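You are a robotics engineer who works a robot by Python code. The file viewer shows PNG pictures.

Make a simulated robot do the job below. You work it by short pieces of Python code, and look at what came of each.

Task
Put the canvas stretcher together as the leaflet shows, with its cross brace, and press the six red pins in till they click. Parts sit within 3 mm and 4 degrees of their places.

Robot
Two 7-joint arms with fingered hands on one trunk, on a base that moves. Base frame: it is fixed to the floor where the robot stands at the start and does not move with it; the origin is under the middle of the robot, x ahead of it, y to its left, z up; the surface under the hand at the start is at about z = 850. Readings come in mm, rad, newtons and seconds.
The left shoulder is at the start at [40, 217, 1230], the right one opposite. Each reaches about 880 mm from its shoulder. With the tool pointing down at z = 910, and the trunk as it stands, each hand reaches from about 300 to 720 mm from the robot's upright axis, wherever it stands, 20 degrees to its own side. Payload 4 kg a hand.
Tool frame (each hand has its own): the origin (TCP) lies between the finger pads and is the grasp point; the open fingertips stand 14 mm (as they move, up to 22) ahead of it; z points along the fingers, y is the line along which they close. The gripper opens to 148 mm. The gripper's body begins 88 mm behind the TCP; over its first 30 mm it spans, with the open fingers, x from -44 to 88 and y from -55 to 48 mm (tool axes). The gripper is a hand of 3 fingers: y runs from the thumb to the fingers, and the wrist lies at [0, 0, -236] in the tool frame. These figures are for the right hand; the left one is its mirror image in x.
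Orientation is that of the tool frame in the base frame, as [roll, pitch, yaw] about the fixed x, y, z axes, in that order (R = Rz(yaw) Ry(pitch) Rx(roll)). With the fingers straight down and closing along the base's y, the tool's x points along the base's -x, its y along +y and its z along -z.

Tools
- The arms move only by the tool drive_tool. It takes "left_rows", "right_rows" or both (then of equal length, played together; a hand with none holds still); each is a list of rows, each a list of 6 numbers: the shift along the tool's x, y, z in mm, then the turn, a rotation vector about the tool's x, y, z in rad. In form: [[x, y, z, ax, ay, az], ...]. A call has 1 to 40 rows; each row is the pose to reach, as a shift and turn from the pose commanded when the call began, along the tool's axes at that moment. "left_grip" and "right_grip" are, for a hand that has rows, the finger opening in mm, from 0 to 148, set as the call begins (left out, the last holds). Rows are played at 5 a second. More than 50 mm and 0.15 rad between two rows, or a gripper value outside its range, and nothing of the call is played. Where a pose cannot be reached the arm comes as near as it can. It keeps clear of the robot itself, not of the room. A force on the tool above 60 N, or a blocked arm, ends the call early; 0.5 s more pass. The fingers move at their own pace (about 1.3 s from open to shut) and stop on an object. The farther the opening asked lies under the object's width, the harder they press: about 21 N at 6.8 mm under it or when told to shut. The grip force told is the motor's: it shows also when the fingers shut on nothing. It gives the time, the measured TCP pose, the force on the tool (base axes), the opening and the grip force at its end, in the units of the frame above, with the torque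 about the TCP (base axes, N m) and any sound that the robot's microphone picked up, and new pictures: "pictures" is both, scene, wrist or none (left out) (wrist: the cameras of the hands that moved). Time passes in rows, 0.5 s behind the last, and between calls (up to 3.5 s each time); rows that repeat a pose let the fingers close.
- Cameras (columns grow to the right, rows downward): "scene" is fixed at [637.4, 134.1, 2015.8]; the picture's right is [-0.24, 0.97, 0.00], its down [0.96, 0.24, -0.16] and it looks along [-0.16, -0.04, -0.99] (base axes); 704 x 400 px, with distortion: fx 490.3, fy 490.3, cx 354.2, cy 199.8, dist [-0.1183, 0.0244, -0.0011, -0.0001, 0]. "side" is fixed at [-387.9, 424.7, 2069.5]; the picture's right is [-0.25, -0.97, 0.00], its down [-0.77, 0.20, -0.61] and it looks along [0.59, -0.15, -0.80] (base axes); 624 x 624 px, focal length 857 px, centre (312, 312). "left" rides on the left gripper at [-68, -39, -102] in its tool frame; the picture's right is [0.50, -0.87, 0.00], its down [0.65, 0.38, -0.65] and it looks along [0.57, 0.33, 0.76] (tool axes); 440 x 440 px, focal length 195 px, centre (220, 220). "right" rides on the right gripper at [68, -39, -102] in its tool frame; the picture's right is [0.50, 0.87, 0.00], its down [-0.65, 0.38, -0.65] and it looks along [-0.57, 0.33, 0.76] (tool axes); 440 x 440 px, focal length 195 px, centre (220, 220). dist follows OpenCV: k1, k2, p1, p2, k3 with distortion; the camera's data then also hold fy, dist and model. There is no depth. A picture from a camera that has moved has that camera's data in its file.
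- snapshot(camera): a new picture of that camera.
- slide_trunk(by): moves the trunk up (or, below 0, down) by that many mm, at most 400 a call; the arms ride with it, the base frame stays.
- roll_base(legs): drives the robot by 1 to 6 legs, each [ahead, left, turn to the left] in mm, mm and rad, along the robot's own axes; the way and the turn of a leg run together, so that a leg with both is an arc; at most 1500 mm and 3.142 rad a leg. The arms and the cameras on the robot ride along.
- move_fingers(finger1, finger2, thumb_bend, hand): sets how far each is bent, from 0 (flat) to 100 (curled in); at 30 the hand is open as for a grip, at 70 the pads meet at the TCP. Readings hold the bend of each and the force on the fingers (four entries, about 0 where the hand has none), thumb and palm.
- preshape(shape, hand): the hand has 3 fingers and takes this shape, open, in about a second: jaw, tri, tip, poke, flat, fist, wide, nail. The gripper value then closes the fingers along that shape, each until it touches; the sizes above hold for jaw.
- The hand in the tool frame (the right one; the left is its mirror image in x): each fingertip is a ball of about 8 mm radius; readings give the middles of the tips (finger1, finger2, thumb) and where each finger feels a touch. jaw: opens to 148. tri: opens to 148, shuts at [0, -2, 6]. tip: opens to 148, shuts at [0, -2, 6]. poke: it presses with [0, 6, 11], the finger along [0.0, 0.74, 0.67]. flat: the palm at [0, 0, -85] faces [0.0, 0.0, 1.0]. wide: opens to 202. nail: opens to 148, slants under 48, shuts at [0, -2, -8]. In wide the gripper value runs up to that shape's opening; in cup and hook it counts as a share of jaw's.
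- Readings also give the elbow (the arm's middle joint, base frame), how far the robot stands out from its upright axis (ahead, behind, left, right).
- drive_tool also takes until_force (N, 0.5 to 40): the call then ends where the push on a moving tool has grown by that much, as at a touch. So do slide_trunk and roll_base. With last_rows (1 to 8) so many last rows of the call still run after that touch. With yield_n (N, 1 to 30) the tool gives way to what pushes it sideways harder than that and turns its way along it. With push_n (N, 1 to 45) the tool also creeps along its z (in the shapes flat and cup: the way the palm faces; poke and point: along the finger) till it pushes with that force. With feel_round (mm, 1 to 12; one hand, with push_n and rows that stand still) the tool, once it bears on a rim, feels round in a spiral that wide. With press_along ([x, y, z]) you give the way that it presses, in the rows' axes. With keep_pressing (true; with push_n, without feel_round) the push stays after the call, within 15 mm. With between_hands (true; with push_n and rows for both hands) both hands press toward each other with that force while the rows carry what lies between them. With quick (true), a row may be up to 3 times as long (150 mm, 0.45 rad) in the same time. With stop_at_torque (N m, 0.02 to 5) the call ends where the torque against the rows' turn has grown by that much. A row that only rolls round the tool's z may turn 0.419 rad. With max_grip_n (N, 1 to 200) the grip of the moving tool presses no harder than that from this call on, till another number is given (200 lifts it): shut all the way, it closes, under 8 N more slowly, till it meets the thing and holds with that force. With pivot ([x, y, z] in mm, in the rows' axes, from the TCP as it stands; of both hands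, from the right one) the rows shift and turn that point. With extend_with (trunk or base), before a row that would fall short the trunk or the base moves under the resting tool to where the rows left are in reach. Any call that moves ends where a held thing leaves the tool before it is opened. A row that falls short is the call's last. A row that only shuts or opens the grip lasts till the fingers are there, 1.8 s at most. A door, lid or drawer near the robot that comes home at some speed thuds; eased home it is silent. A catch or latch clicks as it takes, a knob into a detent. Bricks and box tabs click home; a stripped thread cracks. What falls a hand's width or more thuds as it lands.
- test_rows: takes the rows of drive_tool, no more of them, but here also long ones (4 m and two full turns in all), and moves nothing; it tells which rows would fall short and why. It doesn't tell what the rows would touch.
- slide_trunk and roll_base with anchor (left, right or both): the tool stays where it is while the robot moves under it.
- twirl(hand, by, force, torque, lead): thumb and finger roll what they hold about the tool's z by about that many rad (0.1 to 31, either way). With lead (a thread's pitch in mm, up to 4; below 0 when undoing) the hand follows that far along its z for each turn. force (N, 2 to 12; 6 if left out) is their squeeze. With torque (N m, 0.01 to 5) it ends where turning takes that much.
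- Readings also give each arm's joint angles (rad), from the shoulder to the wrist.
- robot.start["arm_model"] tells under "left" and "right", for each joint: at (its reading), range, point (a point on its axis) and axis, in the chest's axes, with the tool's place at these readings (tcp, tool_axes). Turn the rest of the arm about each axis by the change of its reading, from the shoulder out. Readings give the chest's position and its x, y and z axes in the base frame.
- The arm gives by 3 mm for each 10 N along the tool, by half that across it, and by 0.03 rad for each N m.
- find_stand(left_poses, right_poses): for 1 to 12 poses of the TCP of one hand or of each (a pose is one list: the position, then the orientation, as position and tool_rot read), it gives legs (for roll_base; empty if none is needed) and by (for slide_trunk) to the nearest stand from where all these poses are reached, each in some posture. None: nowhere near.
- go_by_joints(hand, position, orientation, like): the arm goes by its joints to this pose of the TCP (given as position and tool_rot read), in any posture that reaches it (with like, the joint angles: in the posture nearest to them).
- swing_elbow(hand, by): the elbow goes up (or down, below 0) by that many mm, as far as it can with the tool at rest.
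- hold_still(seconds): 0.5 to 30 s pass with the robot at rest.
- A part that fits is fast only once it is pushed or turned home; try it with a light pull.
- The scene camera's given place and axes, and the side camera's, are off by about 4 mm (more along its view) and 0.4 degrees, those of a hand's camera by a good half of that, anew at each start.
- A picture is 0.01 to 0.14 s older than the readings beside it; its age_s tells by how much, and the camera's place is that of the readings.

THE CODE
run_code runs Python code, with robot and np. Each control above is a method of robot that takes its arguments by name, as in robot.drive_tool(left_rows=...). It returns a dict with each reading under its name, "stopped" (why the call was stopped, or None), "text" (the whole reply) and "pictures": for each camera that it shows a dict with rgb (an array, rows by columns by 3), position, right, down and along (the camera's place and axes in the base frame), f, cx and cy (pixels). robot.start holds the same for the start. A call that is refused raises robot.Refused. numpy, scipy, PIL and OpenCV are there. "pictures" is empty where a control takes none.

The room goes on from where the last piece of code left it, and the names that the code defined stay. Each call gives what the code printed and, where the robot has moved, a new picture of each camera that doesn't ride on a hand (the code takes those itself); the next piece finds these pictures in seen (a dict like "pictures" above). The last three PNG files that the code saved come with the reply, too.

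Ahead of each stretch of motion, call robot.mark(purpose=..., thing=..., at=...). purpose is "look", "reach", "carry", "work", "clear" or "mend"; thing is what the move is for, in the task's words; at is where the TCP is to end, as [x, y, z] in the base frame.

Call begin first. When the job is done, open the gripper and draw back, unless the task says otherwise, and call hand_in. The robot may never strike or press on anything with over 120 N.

Request:
begin()

```text
The code runs in /workdir/runs/start0.
clock: 0.0
left_position: [551.8, 326.3, 1121.2]
left_tool_rot: [-3.139, 0.0, -3.139]
left_ft_force: [-0.2, -0.1, -0.5]
left_ft_torque: [0.0, -0.04, 0.03]
left_finger_gap: 148.2
left_finger_force: 0.1
left_shape: jaw
left_bend: [30.0, 30.0, 30.0]
left_finger forces: [0.0, 0.0, 0.0, 0.0, 0.0, 0.1]
left_fingertips: [[-70.5, 40.7, 6.1], [70.9, 41.3, 5.4], [0.0, -81.9, 6.0]]
left_joint angles: [1.82, 0.798, -1.562, 1.396, -2.227, 2.231, -1.751]
left_elbow: [308.8, 457.2, 1300.7]
right_position: [434.1, -129.9, 1086.8]
right_tool_rot: [-3.141, -0.002, 3.141]
right_ft_force: [-0.2, 0.3, -1.1]
right_ft_torque: [0.0, 0.01, 0.0]
right_finger_gap: 147.8
right_finger_force: 0.0
right_shape: jaw
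right_bend: [30.0, 30.0, 30.0]
right_finger forces: [0.1, 0.0, 0.0, 0.0, 0.0, 0.0]
right_fingertips: [[70.7, 40.5, 5.8], [-71.2, 41.0, 5.7], [0.0, -82.1, 5.9]]
right_joint angles: [1.871, 0.597, -1.653, 1.986, -1.915, 1.883, 2.346]
right_elbow: [345.1, -395.7, 1320.7]
trunk travel left (down, up): [-400.0, 106.0]
robot x, y, heading: [2.6, -2.8, -0.002]
stands out: [647.0, 276.0, 525.0, 460.0]
chest position: [4.5, 0.9, 1228.8]
chest axes: [[1.0, 0.0, -0.0047], [0.0, 1.0, -0.0006], [0.0047, 0.0006, 1.0]]
at 0 s; pictures: scene, side
```

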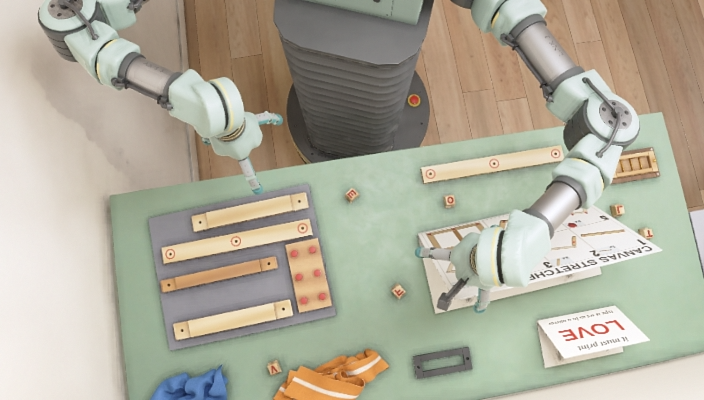

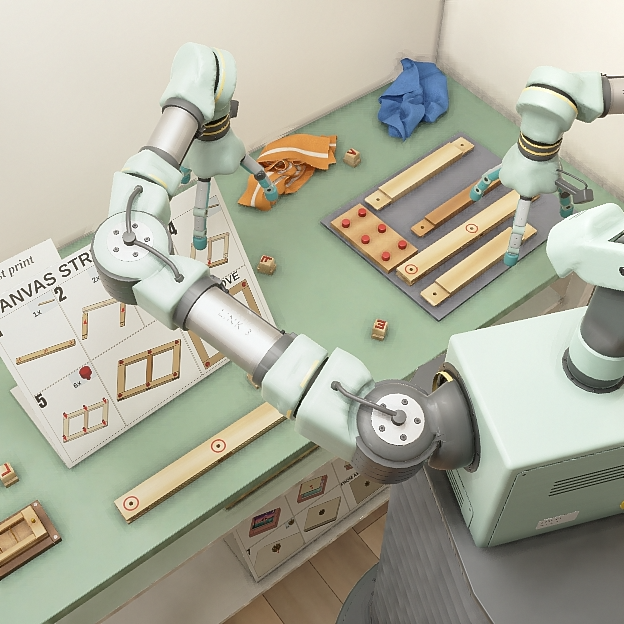

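```python
import numpy as np, cv2
from PIL import Image
print(robot.start.keys())
print(robot.start['arm_model'])
P={}
for c in ['scene','side','left','right']:
    r=robot.snapshot(camera=c)
    P[c]=r['pictures'][c]
    print(c,{k:v for k,v in P[c].items() if k!='rgb'})
def save(img,name,s=2):
    im=Image.fromarray(img); im=im.resize((int(im.width*s),int(im.height*s)),Image.LANCZOS); im.save(name)
save(P['left']['rgb'],'left.png',2.5)
save(P['right']['rgb'],'right.png',2.5)
save(P['side']['rgb'][170:490,0:330],'side.png',4)
```

```text
dict_keys(['stopped', 'text', 'clock', 'left_position', 'left_tool_rot', 'left_ft_force', 'left_ft_torque', 'left_finger_gap', 'left_finger_force', 'left_shape', 'left_bend', 'left_finger forces', 'left_fingertips', 'left_joint angles', 'left_elbow', 'right_position', 'right_tool_rot', 'right_ft_force', 'right_ft_torque', 'right_finger_gap', 'right_finger_force', 'right_shape', 'right_bend', 'right_finger forces', 'right_fingertips', 'right_joint angles', 'right_elbow', 'trunk travel left (down, up)', 'robot x, y, heading', 'stands out', 'chest position', 'chest axes', 'pictures', 'arm_model'])
{'left': {'at': [1.8202, 0.79744, -1.56172, 1.39609, -2.22704, 2.23018, -1.75091], 'range': [[-1.15192, 2.96706], [-0.40143, 2.56563], [-2.56563, 2.56563], [0.03491, 2.51327], [-2.86234, 2.86234], [-2.86234, 2.86234], [-3.00197, 3.00197]], 'point': [[34.2, 145.6, 1.1], [34.2, 215.8, 1.1], [108.3, 294.2, 20.4], [301.9, 456.1, 71.1], [389.1, 430.8, 94.5], [539.7, 324.4, 135.3], [540.2, 324.4, 80.3]], 'axis': [[0.0, -1.0, -0.0006], [-0.2514, -0.0006, 0.9679], [-0.6761, -0.7155, -0.1761], [0.2577, -0.0058, -0.9662], [-0.7973, 0.5636, -0.216], [-0.1605, 0.8517, 0.4989], [-0.0087, -0.0002, 1.0]], 'slides': [False, False, False, False, False, False, False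], 'tcp': [541.8, 324.4, -100.3], 'tool_axes': [[-1.0, -0.0012, -0.0087], [-0.0012, 1.0, 0.0001], [0.0087, 0.0002, -1.0]]}, 'right': {'at': [1.87012, 0.59673, -1.65213, 1.98601, -1.91463, 1.88321, 2.34502], 'range': [[-1.15192, 2.96706], [-0.40143, 2.56563], [-2.56563, 2.56563], [0.03491, 2.51327], [-2.86234, 2.86234], [-2.86234, 2.86234], [-3.00197, 3.00197]], 'point': [[34.2, -147.2, 0.9], [34.2, -217.3, 0.9], [120.7, -278.9, 28.0], [339.2, -397.8, 93.9], [384.8, -316.1, 100.3], [421.3, -130.8, 97.2], [421.7, -130.7, 42.2]], 'axis': [[0.0, -1.0, -0.0006], [0.2995, 0.0006, -0.9541], [0.7892, -0.5621, 0.2473], [-0.2549, 0.0666, 0.9647], [0.1928, 0.9811, -0.0168], [-0.6017, 0.6194, -0.5043], [0.0083, 0.0013, -1.0]], 'slides': [False, False, False, False, False, False, False], 'tcp': [423.2, -130.5, -138.5], 'tool_axes': [[-1.0, -0.0006, -0.0083], [-0.0006, 1.0, 0.0013], [0.0083, 0.0013, -1.0]]}}
scene {'position': array([ 637.4,  134.1, 2015.8]), 'right': array([-0.2385,  0.9712,  0.    ]), 'down': array([ 0.9583,  0.2353, -0.1624]), 'along': array([-0.1577, -0.0387, -0.9867]), 'f': 490.3, 'cx': 354.2, 'cy': 199.8, 'fy': 490.3, 'dist': array([-1.183e-01,  2.440e-02, -1.100e-03, -1.000e-04,  0.000e+00]), 'model': 'radial', 'age_s': 0.058}
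side {'position': array([-387.9,  424.7, 2069.5]), 'right': array([-0.2535, -0.9673,  0.    ]), 'down': array([-0.7692,  0.2016, -0.6064]), 'along': array([ 0.5866, -0.1537, -0.7952]), 'f': 857.2, 'cx': 312.0, 'cy': 312.0, 'age_s': 0.096}
left {'position': array([ 621.1,  287.8, 1223.7]), 'right': array([-0.497 , -0.8677,  0.0009]), 'down': array([-0.6567,  0.3767,  0.6533]), 'along': array([-0.5672,  0.3242, -0.7572]), 'f': 194.6, 'cx': 220.0, 'cy': 220.0, 'age_s': 0.034}
right {'position': array([ 365.4, -167.6, 1188.6]), 'right': array([-5.006e-01,  8.656e-01,  8.000e-04]), 'down': array([0.6555, 0.3784, 0.6536]), 'along': array([ 0.5655,  0.3277, -0.7568]), 'f': 194.6, 'cx': 220.0, 'cy': 220.0, 'age_s': 0.024}
at 0 s; pictures: left.png, right.png, side.png
```

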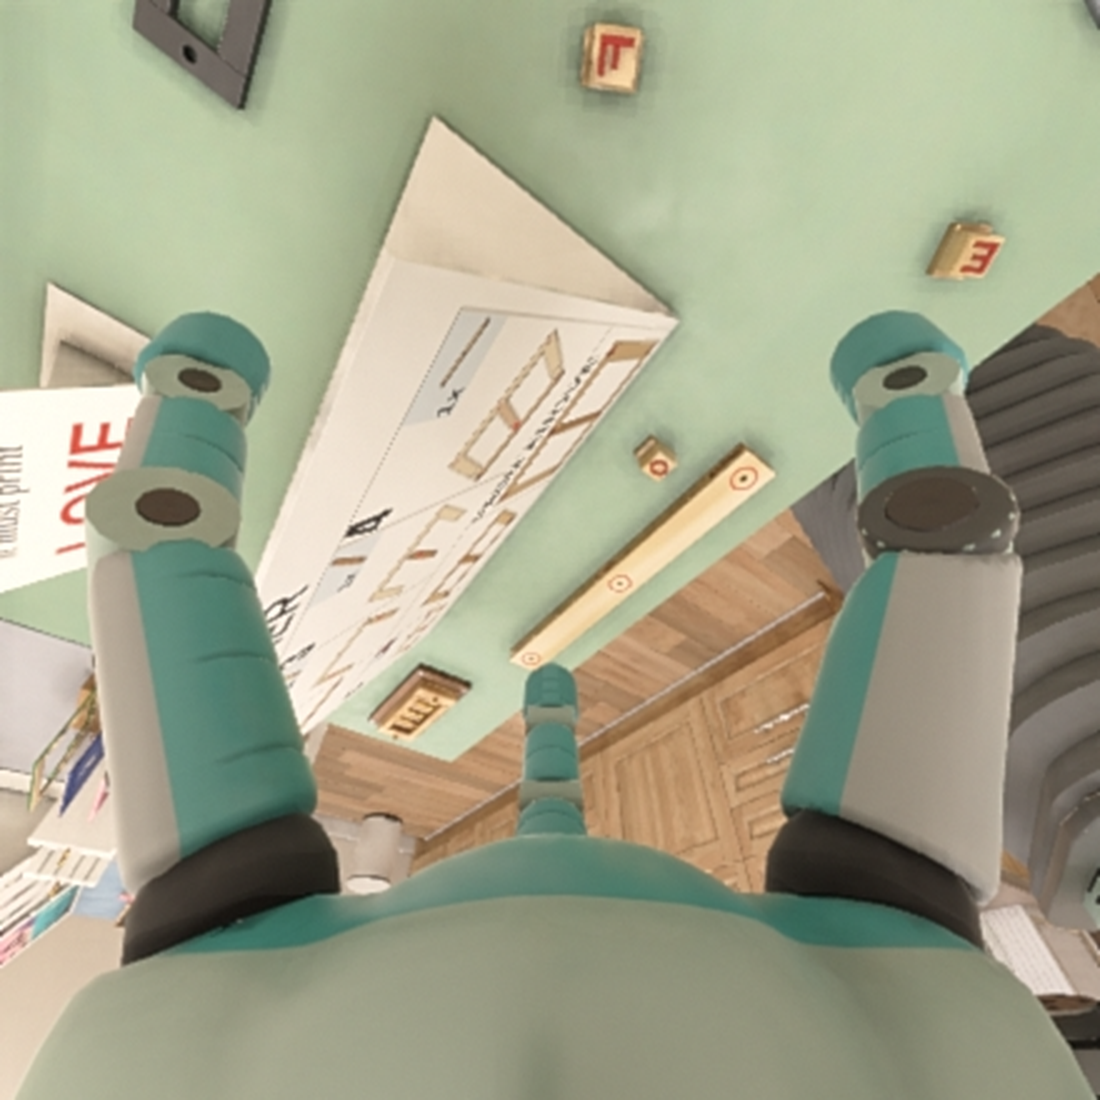

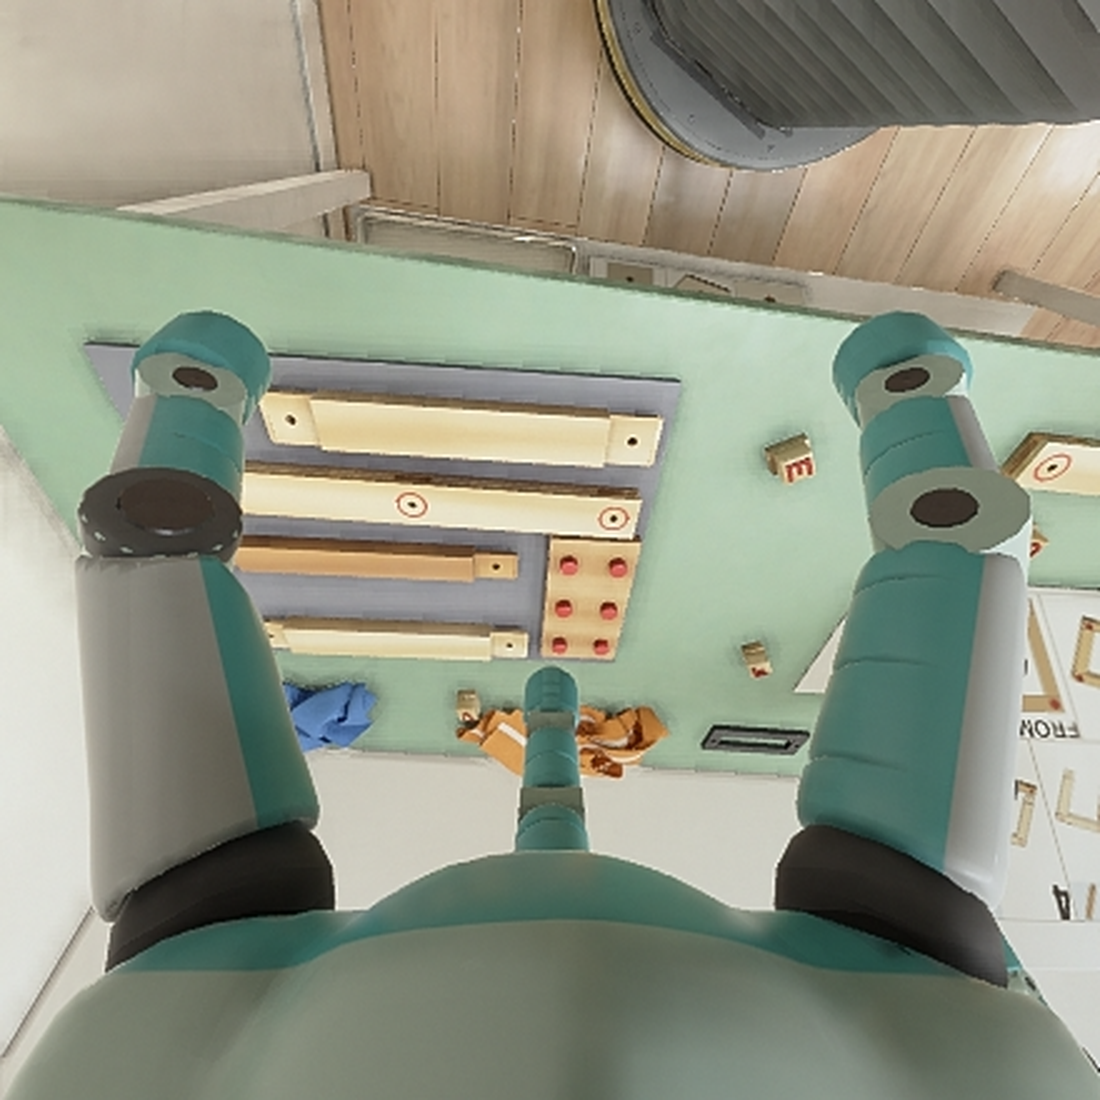

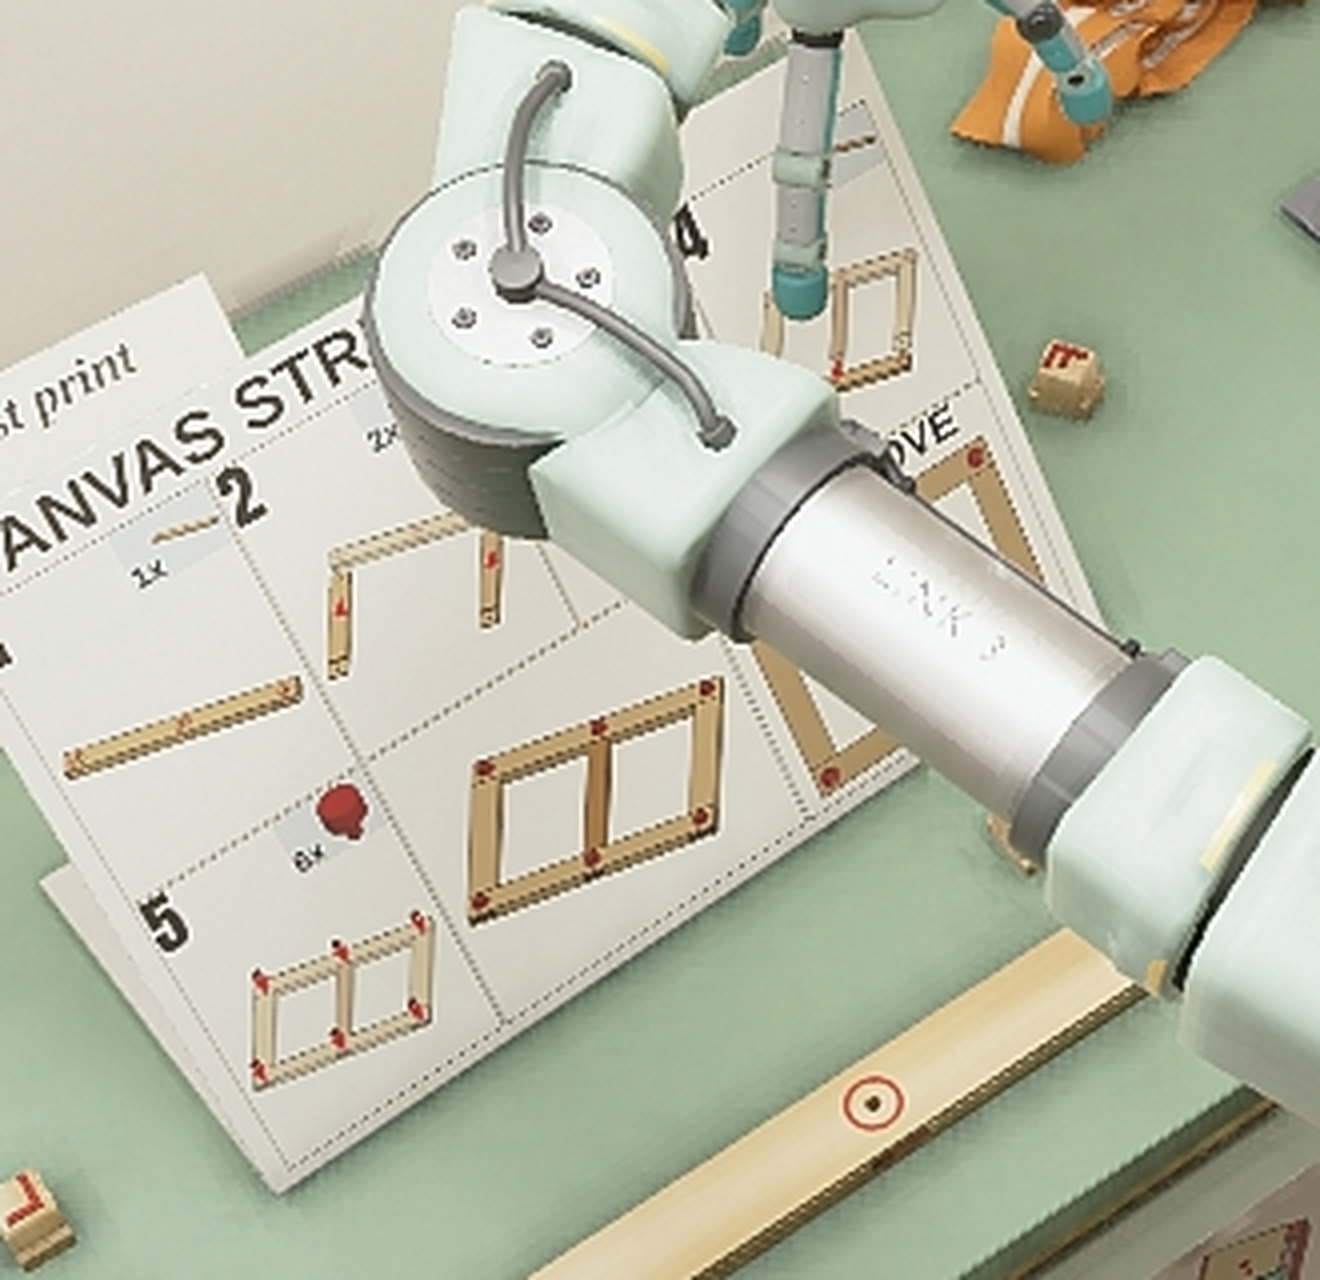

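```python
save(P['side']['rgb'][110:340,300:570],'a.png',5)
save(P['scene']['rgb'][160:370,130:360],'b.png',6)
save(P['scene']['rgb'][110:330,380:704],'c.png',4.5)
```

```text
at 0 s; pictures: a.png, b.png, c.png
```

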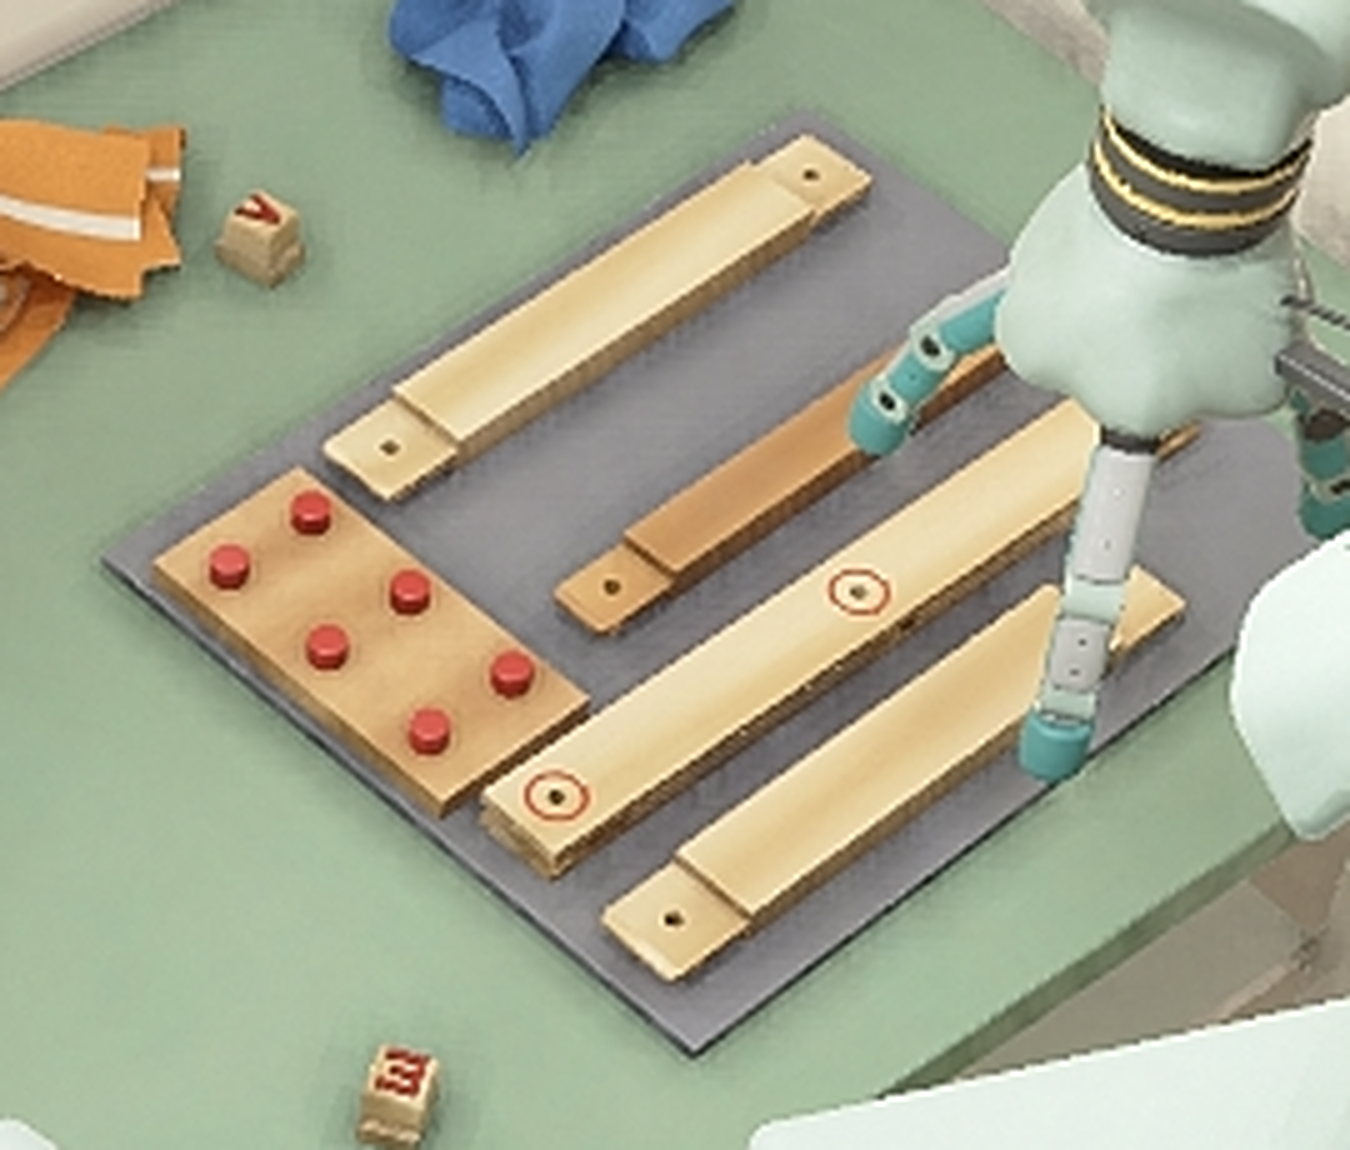

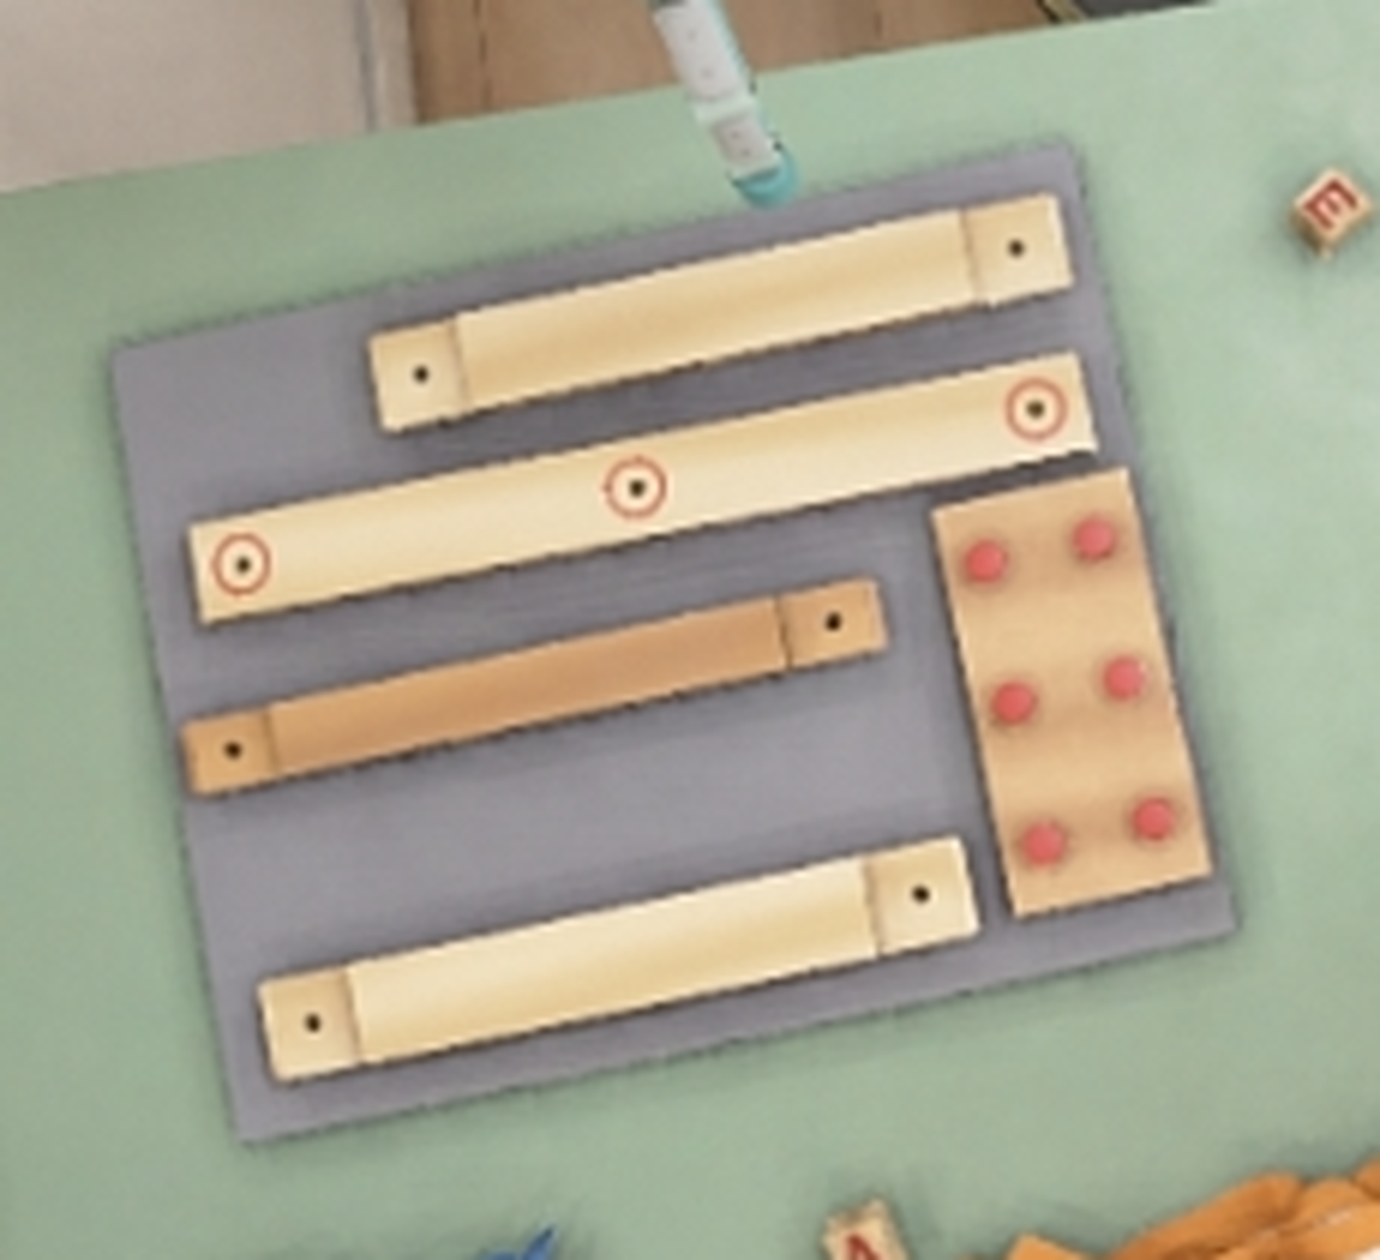

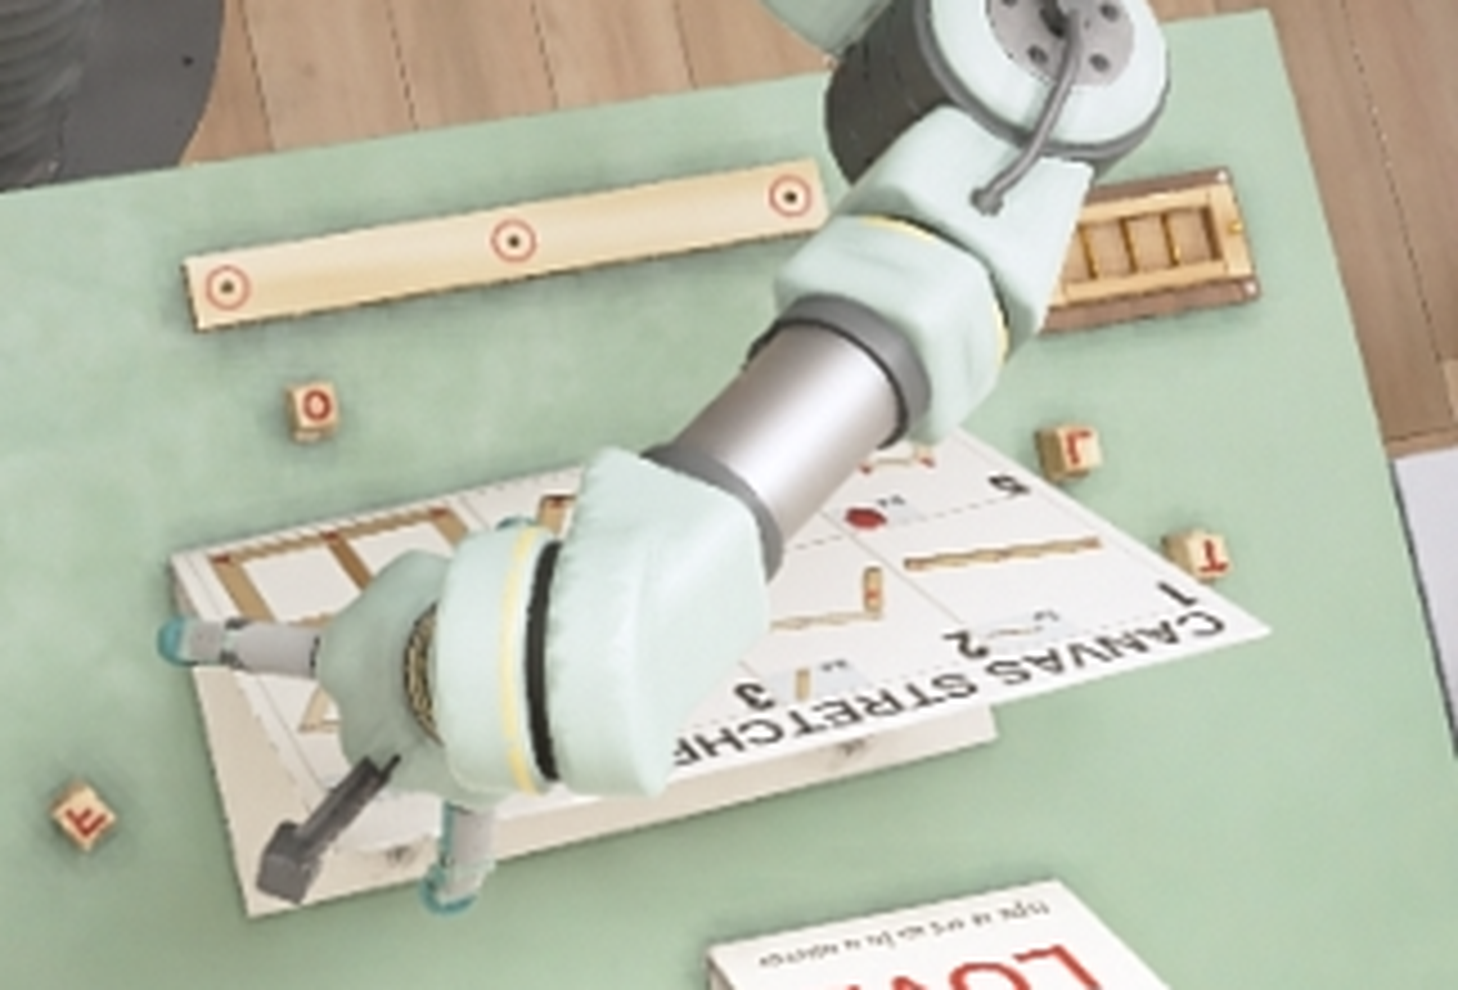

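```python
from scipy.spatial.transform import Rotation as Rot
from scipy.optimize import least_squares
def camR(c): 
    return np.array([c['right'],c['down'],c['along']],float)
def Kd(c):
    K=np.array([[c['f'],0,c['cx']],[0,c.get('fy',c['f']),c['cy']],[0,0,1.]])
    d=np.array(c.get('dist',np.zeros(5)),float)
    return K,d
def proj(c,X):
    X=np.atleast_2d(np.array(X,float)); q=(X-c['position'])@camR(c).T
    K,d=Kd(c); x=q[:,0]/q[:,2]; y=q[:,1]/q[:,2]; r2=x*x+y*y
    k=1+d[0]*r2+d[1]*r2**2+d[4]*r2**3
    xd=x*k+2*d[2]*x*y+d[3]*(r2+2*x*x); yd=y*k+d[2]*(r2+2*y*y)+2*d[3]*x*y
    return np.stack([K[0,0]*xd+K[0,2],K[1,1]*yd+K[1,2]],1)
def ray(c,uv):
    K,d=Kd(c)
    p=cv2.undistortPointsIter(np.array([[uv]],float),K,d,None,None,(3,50,1e-9))[0,0]
    v=camR(c).T@np.array([p[0],p[1],1]); return v/np.linalg.norm(v)
def onz(c,uv,z):
    v=ray(c,uv); return c['position']+v*(z-c['position'][2])/v[2]
def tri(obs):
    A=np.zeros((3,3));b=np.zeros(3)
    for c,uv in obs:
        v=ray(c,uv);M=np.eye(3)-np.outer(v,v);A+=M;b+=M@c['position']
    X=np.linalg.solve(A,b)
    return X,[np.round(proj(c,X)[0]-uv,1) for c,uv in obs]
def ortho(c,x0,x1,y0,y1,z,s=2,name=None,grid=50):
    # up = +x, left = +y
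    xs=np.arange(x1,x0,-1/s); ys=np.arange(y1,y0,-1/s)
    XX,YY=np.meshgrid(xs,ys,indexing='ij')
    uv=proj(c,np.stack([XX.ravel(),YY.ravel(),np.full(XX.size,z)],1)).astype(np.float32)
    im=cv2.remap(c['rgb'],uv[:,0].reshape(XX.shape),uv[:,1].reshape(XX.shape),cv2.INTER_CUBIC)
    im=np.ascontiguousarray(im)
    if grid:
        ov=im.copy()
        for x in np.arange(np.ceil(x0/grid)*grid,x1,grid):
            r=int(round((x1-x)*s)); cv2.line(ov,(0,r),(im.shape[1],r),(0,0,255),1); cv2.putText(im,str(int(x)),(2,r-2),0,0.45,(0,0,200),1); cv2.putText(ov,str(int(x)),(2,r-2),0,0.45,(0,0,200),1)
        for y in np.arange(np.ceil(y0/grid)*grid,y1,grid):
            r=int(round((y1-y)*s)); cv2.line(ov,(r,0),(r,im.shape[0]),(0,0,255),1); cv2.putText(im,str(int(y)),(r+2,12),0,0.45,(0,0,200),1); cv2.putText(ov,str(int(y)),(r+2,12),0,0.45,(0,0,200),1)
        im=cv2.addWeighted(im,0.7,ov,0.3,0)
    if name: Image.fromarray(im).save(name)
    return im
np.set_printoptions(precision=2,suppress=True)
ortho(P['scene'],200,950,-500,950,850,s=1.1,name='o.png')
def A_(x,y): return (300+(x+.5)/5-.5,110+(y+.5)/5-.5)
def B_(x,y): return (130+(x+.5)/6-.5,160+(y+.5)/6-.5)
def R_(x,y): return ((x+.5)/2.5-.5,(y+.5)/2.5-.5)
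pts={'railR_h+':(A_(556,796),B_(1035,409),R_(613,518)),
'railR_h0':(A_(858,592),B_(636,488),R_(412,504)),
'st1_h+':(A_(673,918),B_(1016,248),R_(632,441)),
'br_h+':(A_(611,587),B_(833,622),R_(496,566)),
'st2_h+':(A_(390,447),B_(921,894),R_(510,645)),
'st2_h-':(A_(811,175),B_(313,1022),None),
'pin':(A_(429,728),B_(1094,538),R_(618,569)),
'pin2':(A_(311,509),B_(1044,844),R_(559,647)),
'matc':(A_(695,1048),B_(1074,145),R_(681,381)),
}
for k,(a,b,r) in pts.items():
    print(k,tri([(P['side'],a),(P['scene'],b)]), tri([(P['right'],r),(P['scene'],b)]) if r else '')
```

```text
railR_h+ (array([548.81, -11.26, 867.47]), [array([ 1.6, -0.1]), array([1.1, 0.7])]) (array([545.92, -10.04, 877.69]), [array([-2. ,  0.5]), array([ 1.5, -0.9])])
railR_h0 (array([ 617.05, -156.06,  866.82]), [array([ 1.8, -0.3]), array([1.3, 0.7])]) (array([ 615.01, -153.95,  874.02]), [array([-2.,  0.]), array([ 1.6, -0.1])])
st1_h+ (array([487.96, -35.68, 861.84]), [array([ 1.7, -0.2]), array([1.1, 0.7])]) (array([485.41, -34.64, 871.85]), [array([-2.2,  0.6]), array([ 1.4, -0.9])])
br_h+ (array([648.59, -67.97, 860.5 ]), [array([ 1.6, -0.2]), array([1.2, 0.7])]) (array([645.77, -65.95, 870.03]), [array([-1.8,  0.2]), array([ 1.6, -0.4])])
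st2_h+ (array([741.75,  -7.89, 860.51]), [array([ 1.4, -0.1]), array([1. , 0.6])]) (array([737.85,  -5.55, 871.47]), [array([-1.6,  0.2]), array([ 1.8, -0.5])])
st2_h- (array([ 849.91, -226.26,  859.85]), [array([ 1.6, -0.3]), array([1.3, 0.7])]) 
pin (array([592.18,  23.83, 867.33]), [array([ 1.6, -0.1]), array([1.1, 0.6])]) (array([588.97,  25.  , 878.55]), [array([-1.9,  0.4]), array([ 1.6, -0.9])])
pin2 (array([711.05,  34.19, 867.23]), [array([ 1.4, -0. ]), array([1. , 0.6])]) (array([707.33,  35.7 , 878.64]), [array([-1.5,  0.2]), array([ 1.6, -0.6])])
matc (array([439.51, -26.85, 848.99]), [array([ 1. , -0.1]), array([0.7, 0.4])]) (array([436.98, -25.55, 856.26]), [array([-2.2,  0.9]), array([ 1.2, -1.1])])
at 0 s; pictures: o.png
```

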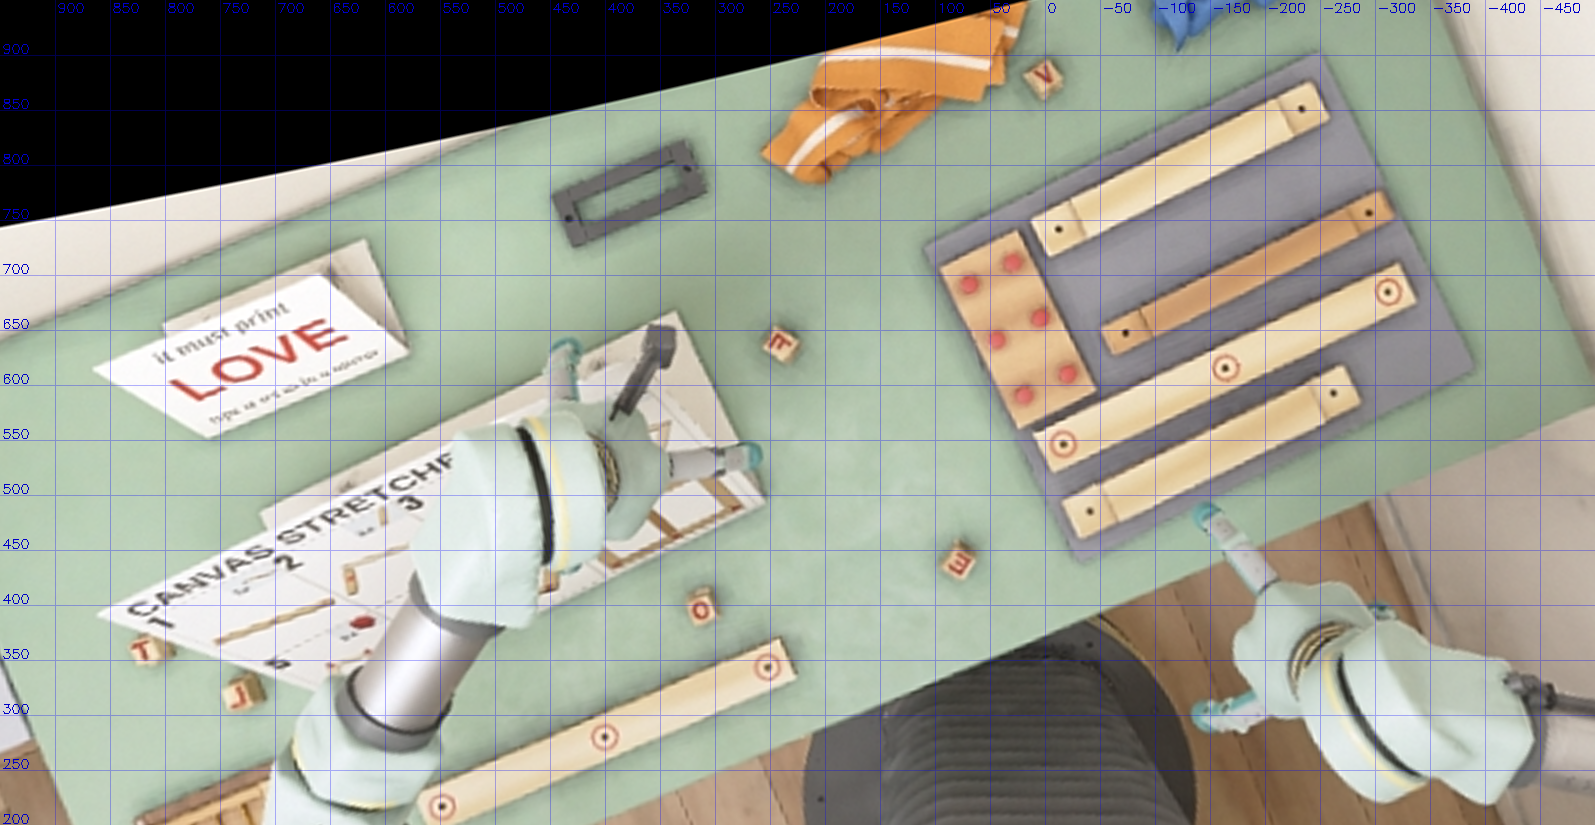

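```python
def avg(cam,n=8):
    ims=[];c=None
    for i in range(n):
        c=robot.snapshot(camera=cam)['pictures'][cam]; ims.append(c['rgb'].astype(float))
    c=dict(c); c['rgb']=np.clip(np.mean(ims,0)+.5,0,255).astype(np.uint8); return c
for c in ['scene','side','left','right']: P[c]=avg(c)
print(robot.snapshot(camera='scene').get('clock'))
def orthoF(c,O,ang,u0,u1,w0,w1,z,s=2,name=None,grid=50):
    eu=np.array([np.cos(ang),np.sin(ang)]); ew=np.array([np.sin(ang),-np.cos(ang)])
    us=np.arange(u1,u0,-1/s); ws=np.arange(w0,w1,1/s)
    UU,WW=np.meshgrid(us,ws,indexing='ij')
    XY=np.array(O)[None,:2]+UU.ravel()[:,None]*eu+WW.ravel()[:,None]*ew
    X=np.c_[XY,np.full(len(XY),z)]
    uv=proj(c,X).astype(np.float32)
    uv[((X-c['position'])@c['along'])<1]=-10
    im=np.ascontiguousarray(cv2.remap(c['rgb'],uv[:,0].reshape(UU.shape),uv[:,1].reshape(UU.shape),cv2.INTER_CUBIC))
    if grid:
        ov=im.copy()
        for x in np.arange(np.ceil(u0/grid)*grid,u1,grid):
            r=int(round((u1-x)*s)); cv2.line(ov,(0,r),(im.shape[1],r),(0,0,255),1)
            for I in (im,ov): cv2.putText(I,str(int(x)),(2,r-2),0,0.45,(0,0,200),1)
        for y in np.arange(np.ceil(w0/grid)*grid,w1,grid):
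            r=int(round((y-w0)*s)); cv2.line(ov,(r,0),(r,im.shape[0]),(0,0,255),1)
            for I in (im,ov): cv2.putText(I,str(int(y)),(r+2,12),0,0.45,(0,0,200),1)
        im=cv2.addWeighted(im,0.7,ov,0.3,0)
    if name: Image.fromarray(im).save(name)
    return im
O=np.array([440,-27.]);ANG=np.radians(25.7)
orthoF(P['scene'],O,ANG,-200,600,-700,600,850,s=1.2,name='o.png')
save(P['side']['rgb'][240:310,385:465],'a.png',16)
save(P['side']['rgb'][420:535,105:245],'b.png',10)
```

```text
None
at 0 s; pictures: o.png, a.png, b.png
```

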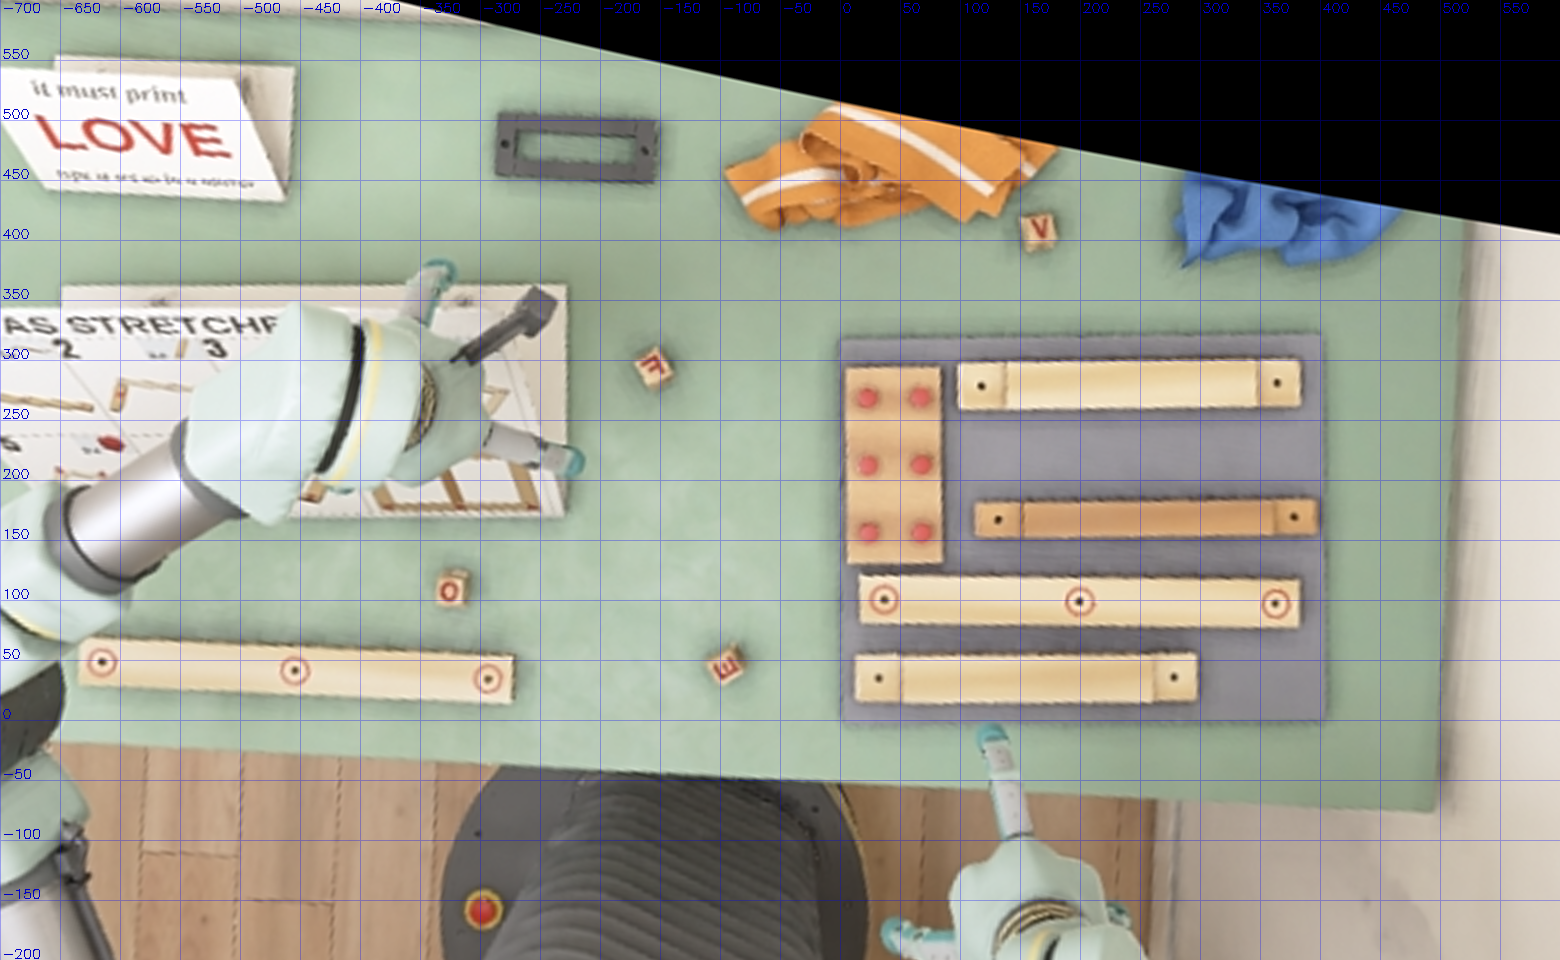

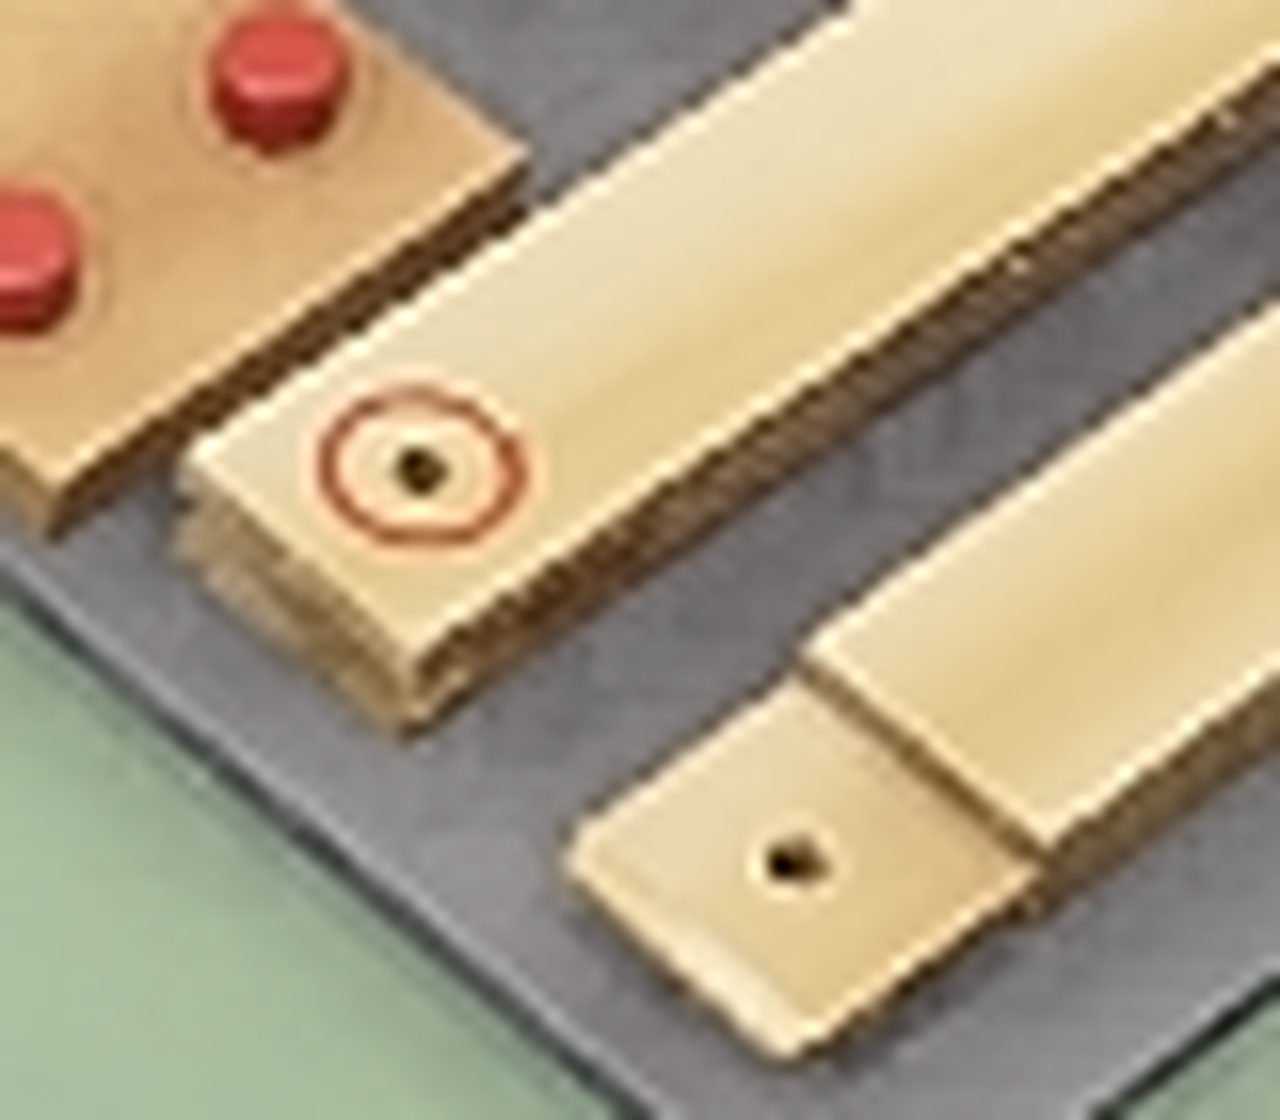

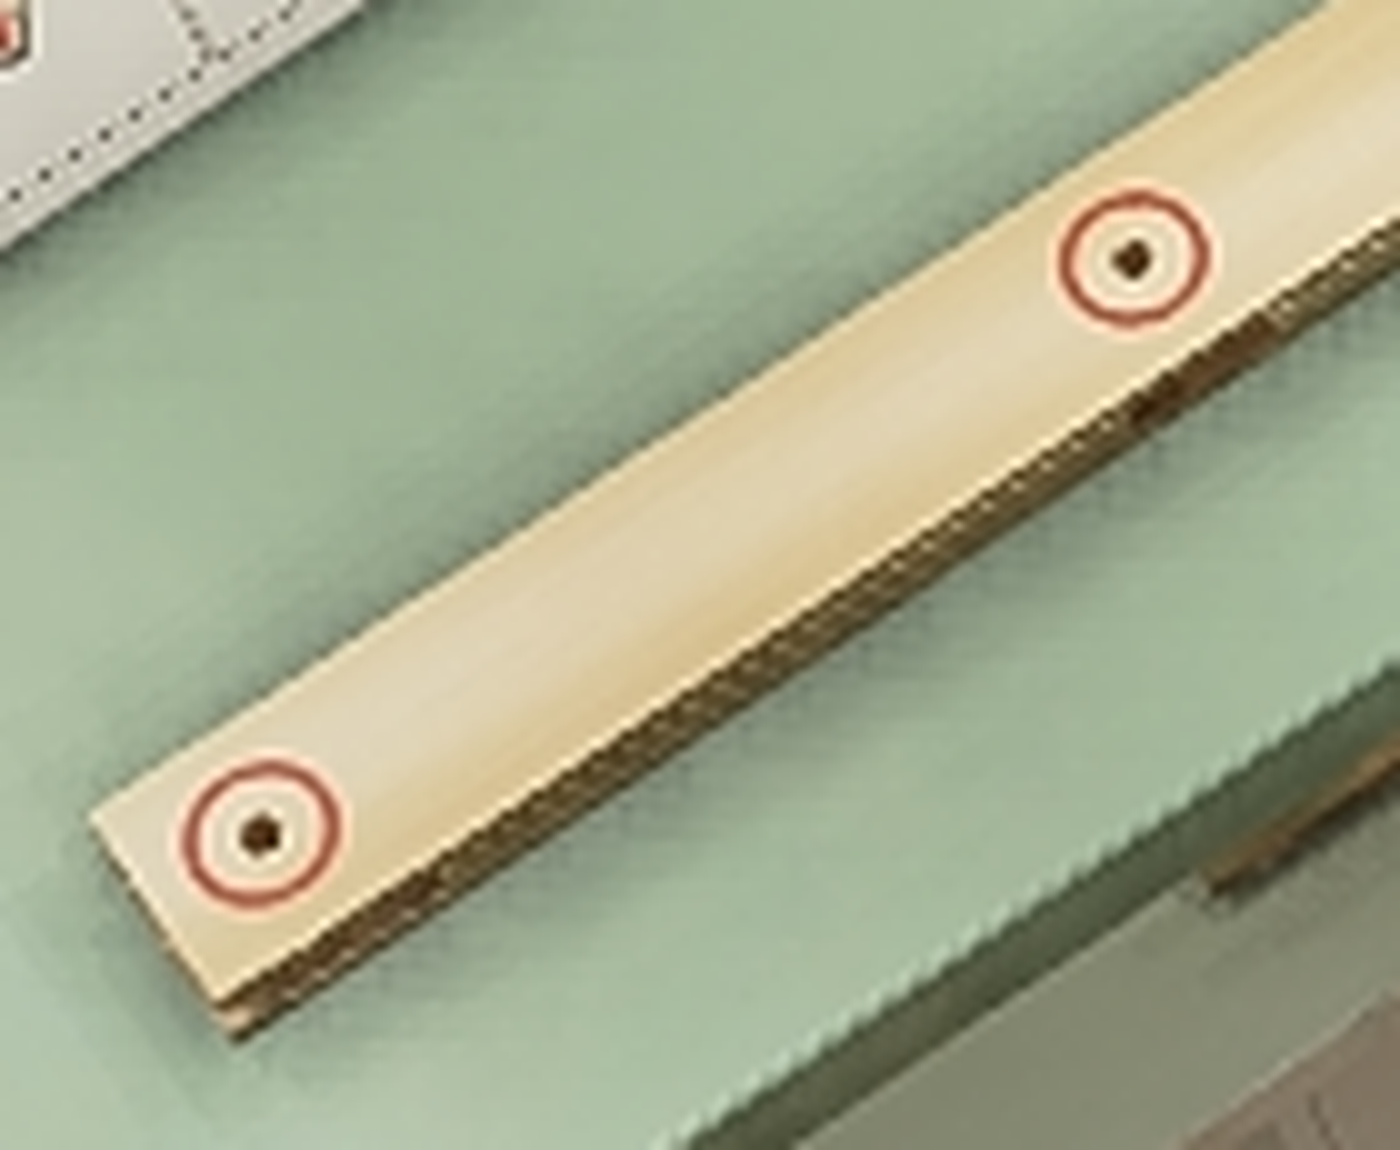

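```python
eu=np.array([np.cos(ANG),np.sin(ANG),0]); ew=np.array([np.sin(ANG),-np.cos(ANG),0]); ez=np.array([0,0,1.])
O3=np.array([440,-27,0.])
def uw(X): 
    d=np.array(X,float)-O3; return np.array([d@eu,d@ew,d[2]]) if d.ndim==1 else np.c_[d@eu,d@ew,d[:,2]]
def xyz(u,w,z): return O3+u*eu+w*ew+z*ez
save(P['scene']['rgb'],'a.png',2.2)
save(P['side']['rgb'][300:624,200:624],'b.png',3)
save(P['right']['rgb'][0:160,:],'c.png',3.5)
for uv in [(185,0),(190,90),(197,178)]: print('floor/wall',uw(onz(P['scene'],uv,0)))
for uv in [(110,196),(128,398),(662,113),(400,152)]: print('table',uw(onz(P['scene'],uv,850)))
print('robot',uw([0,0,0]))
```

```text
floor/wall [-1154.74   445.08     0.  ]
floor/wall [-706.23  479.59    0.  ]
floor/wall [-306.29  506.38    0.  ]
table [-74.2  492.91 850.  ]
table [414.32 521.11 850.  ]
table [   1.57 -934.75  850.  ]
table [ -33.1  -233.66  850.  ]
robot [-384.77 -215.14    0.  ]
at 0 s; pictures: a.png, b.png, c.png
```

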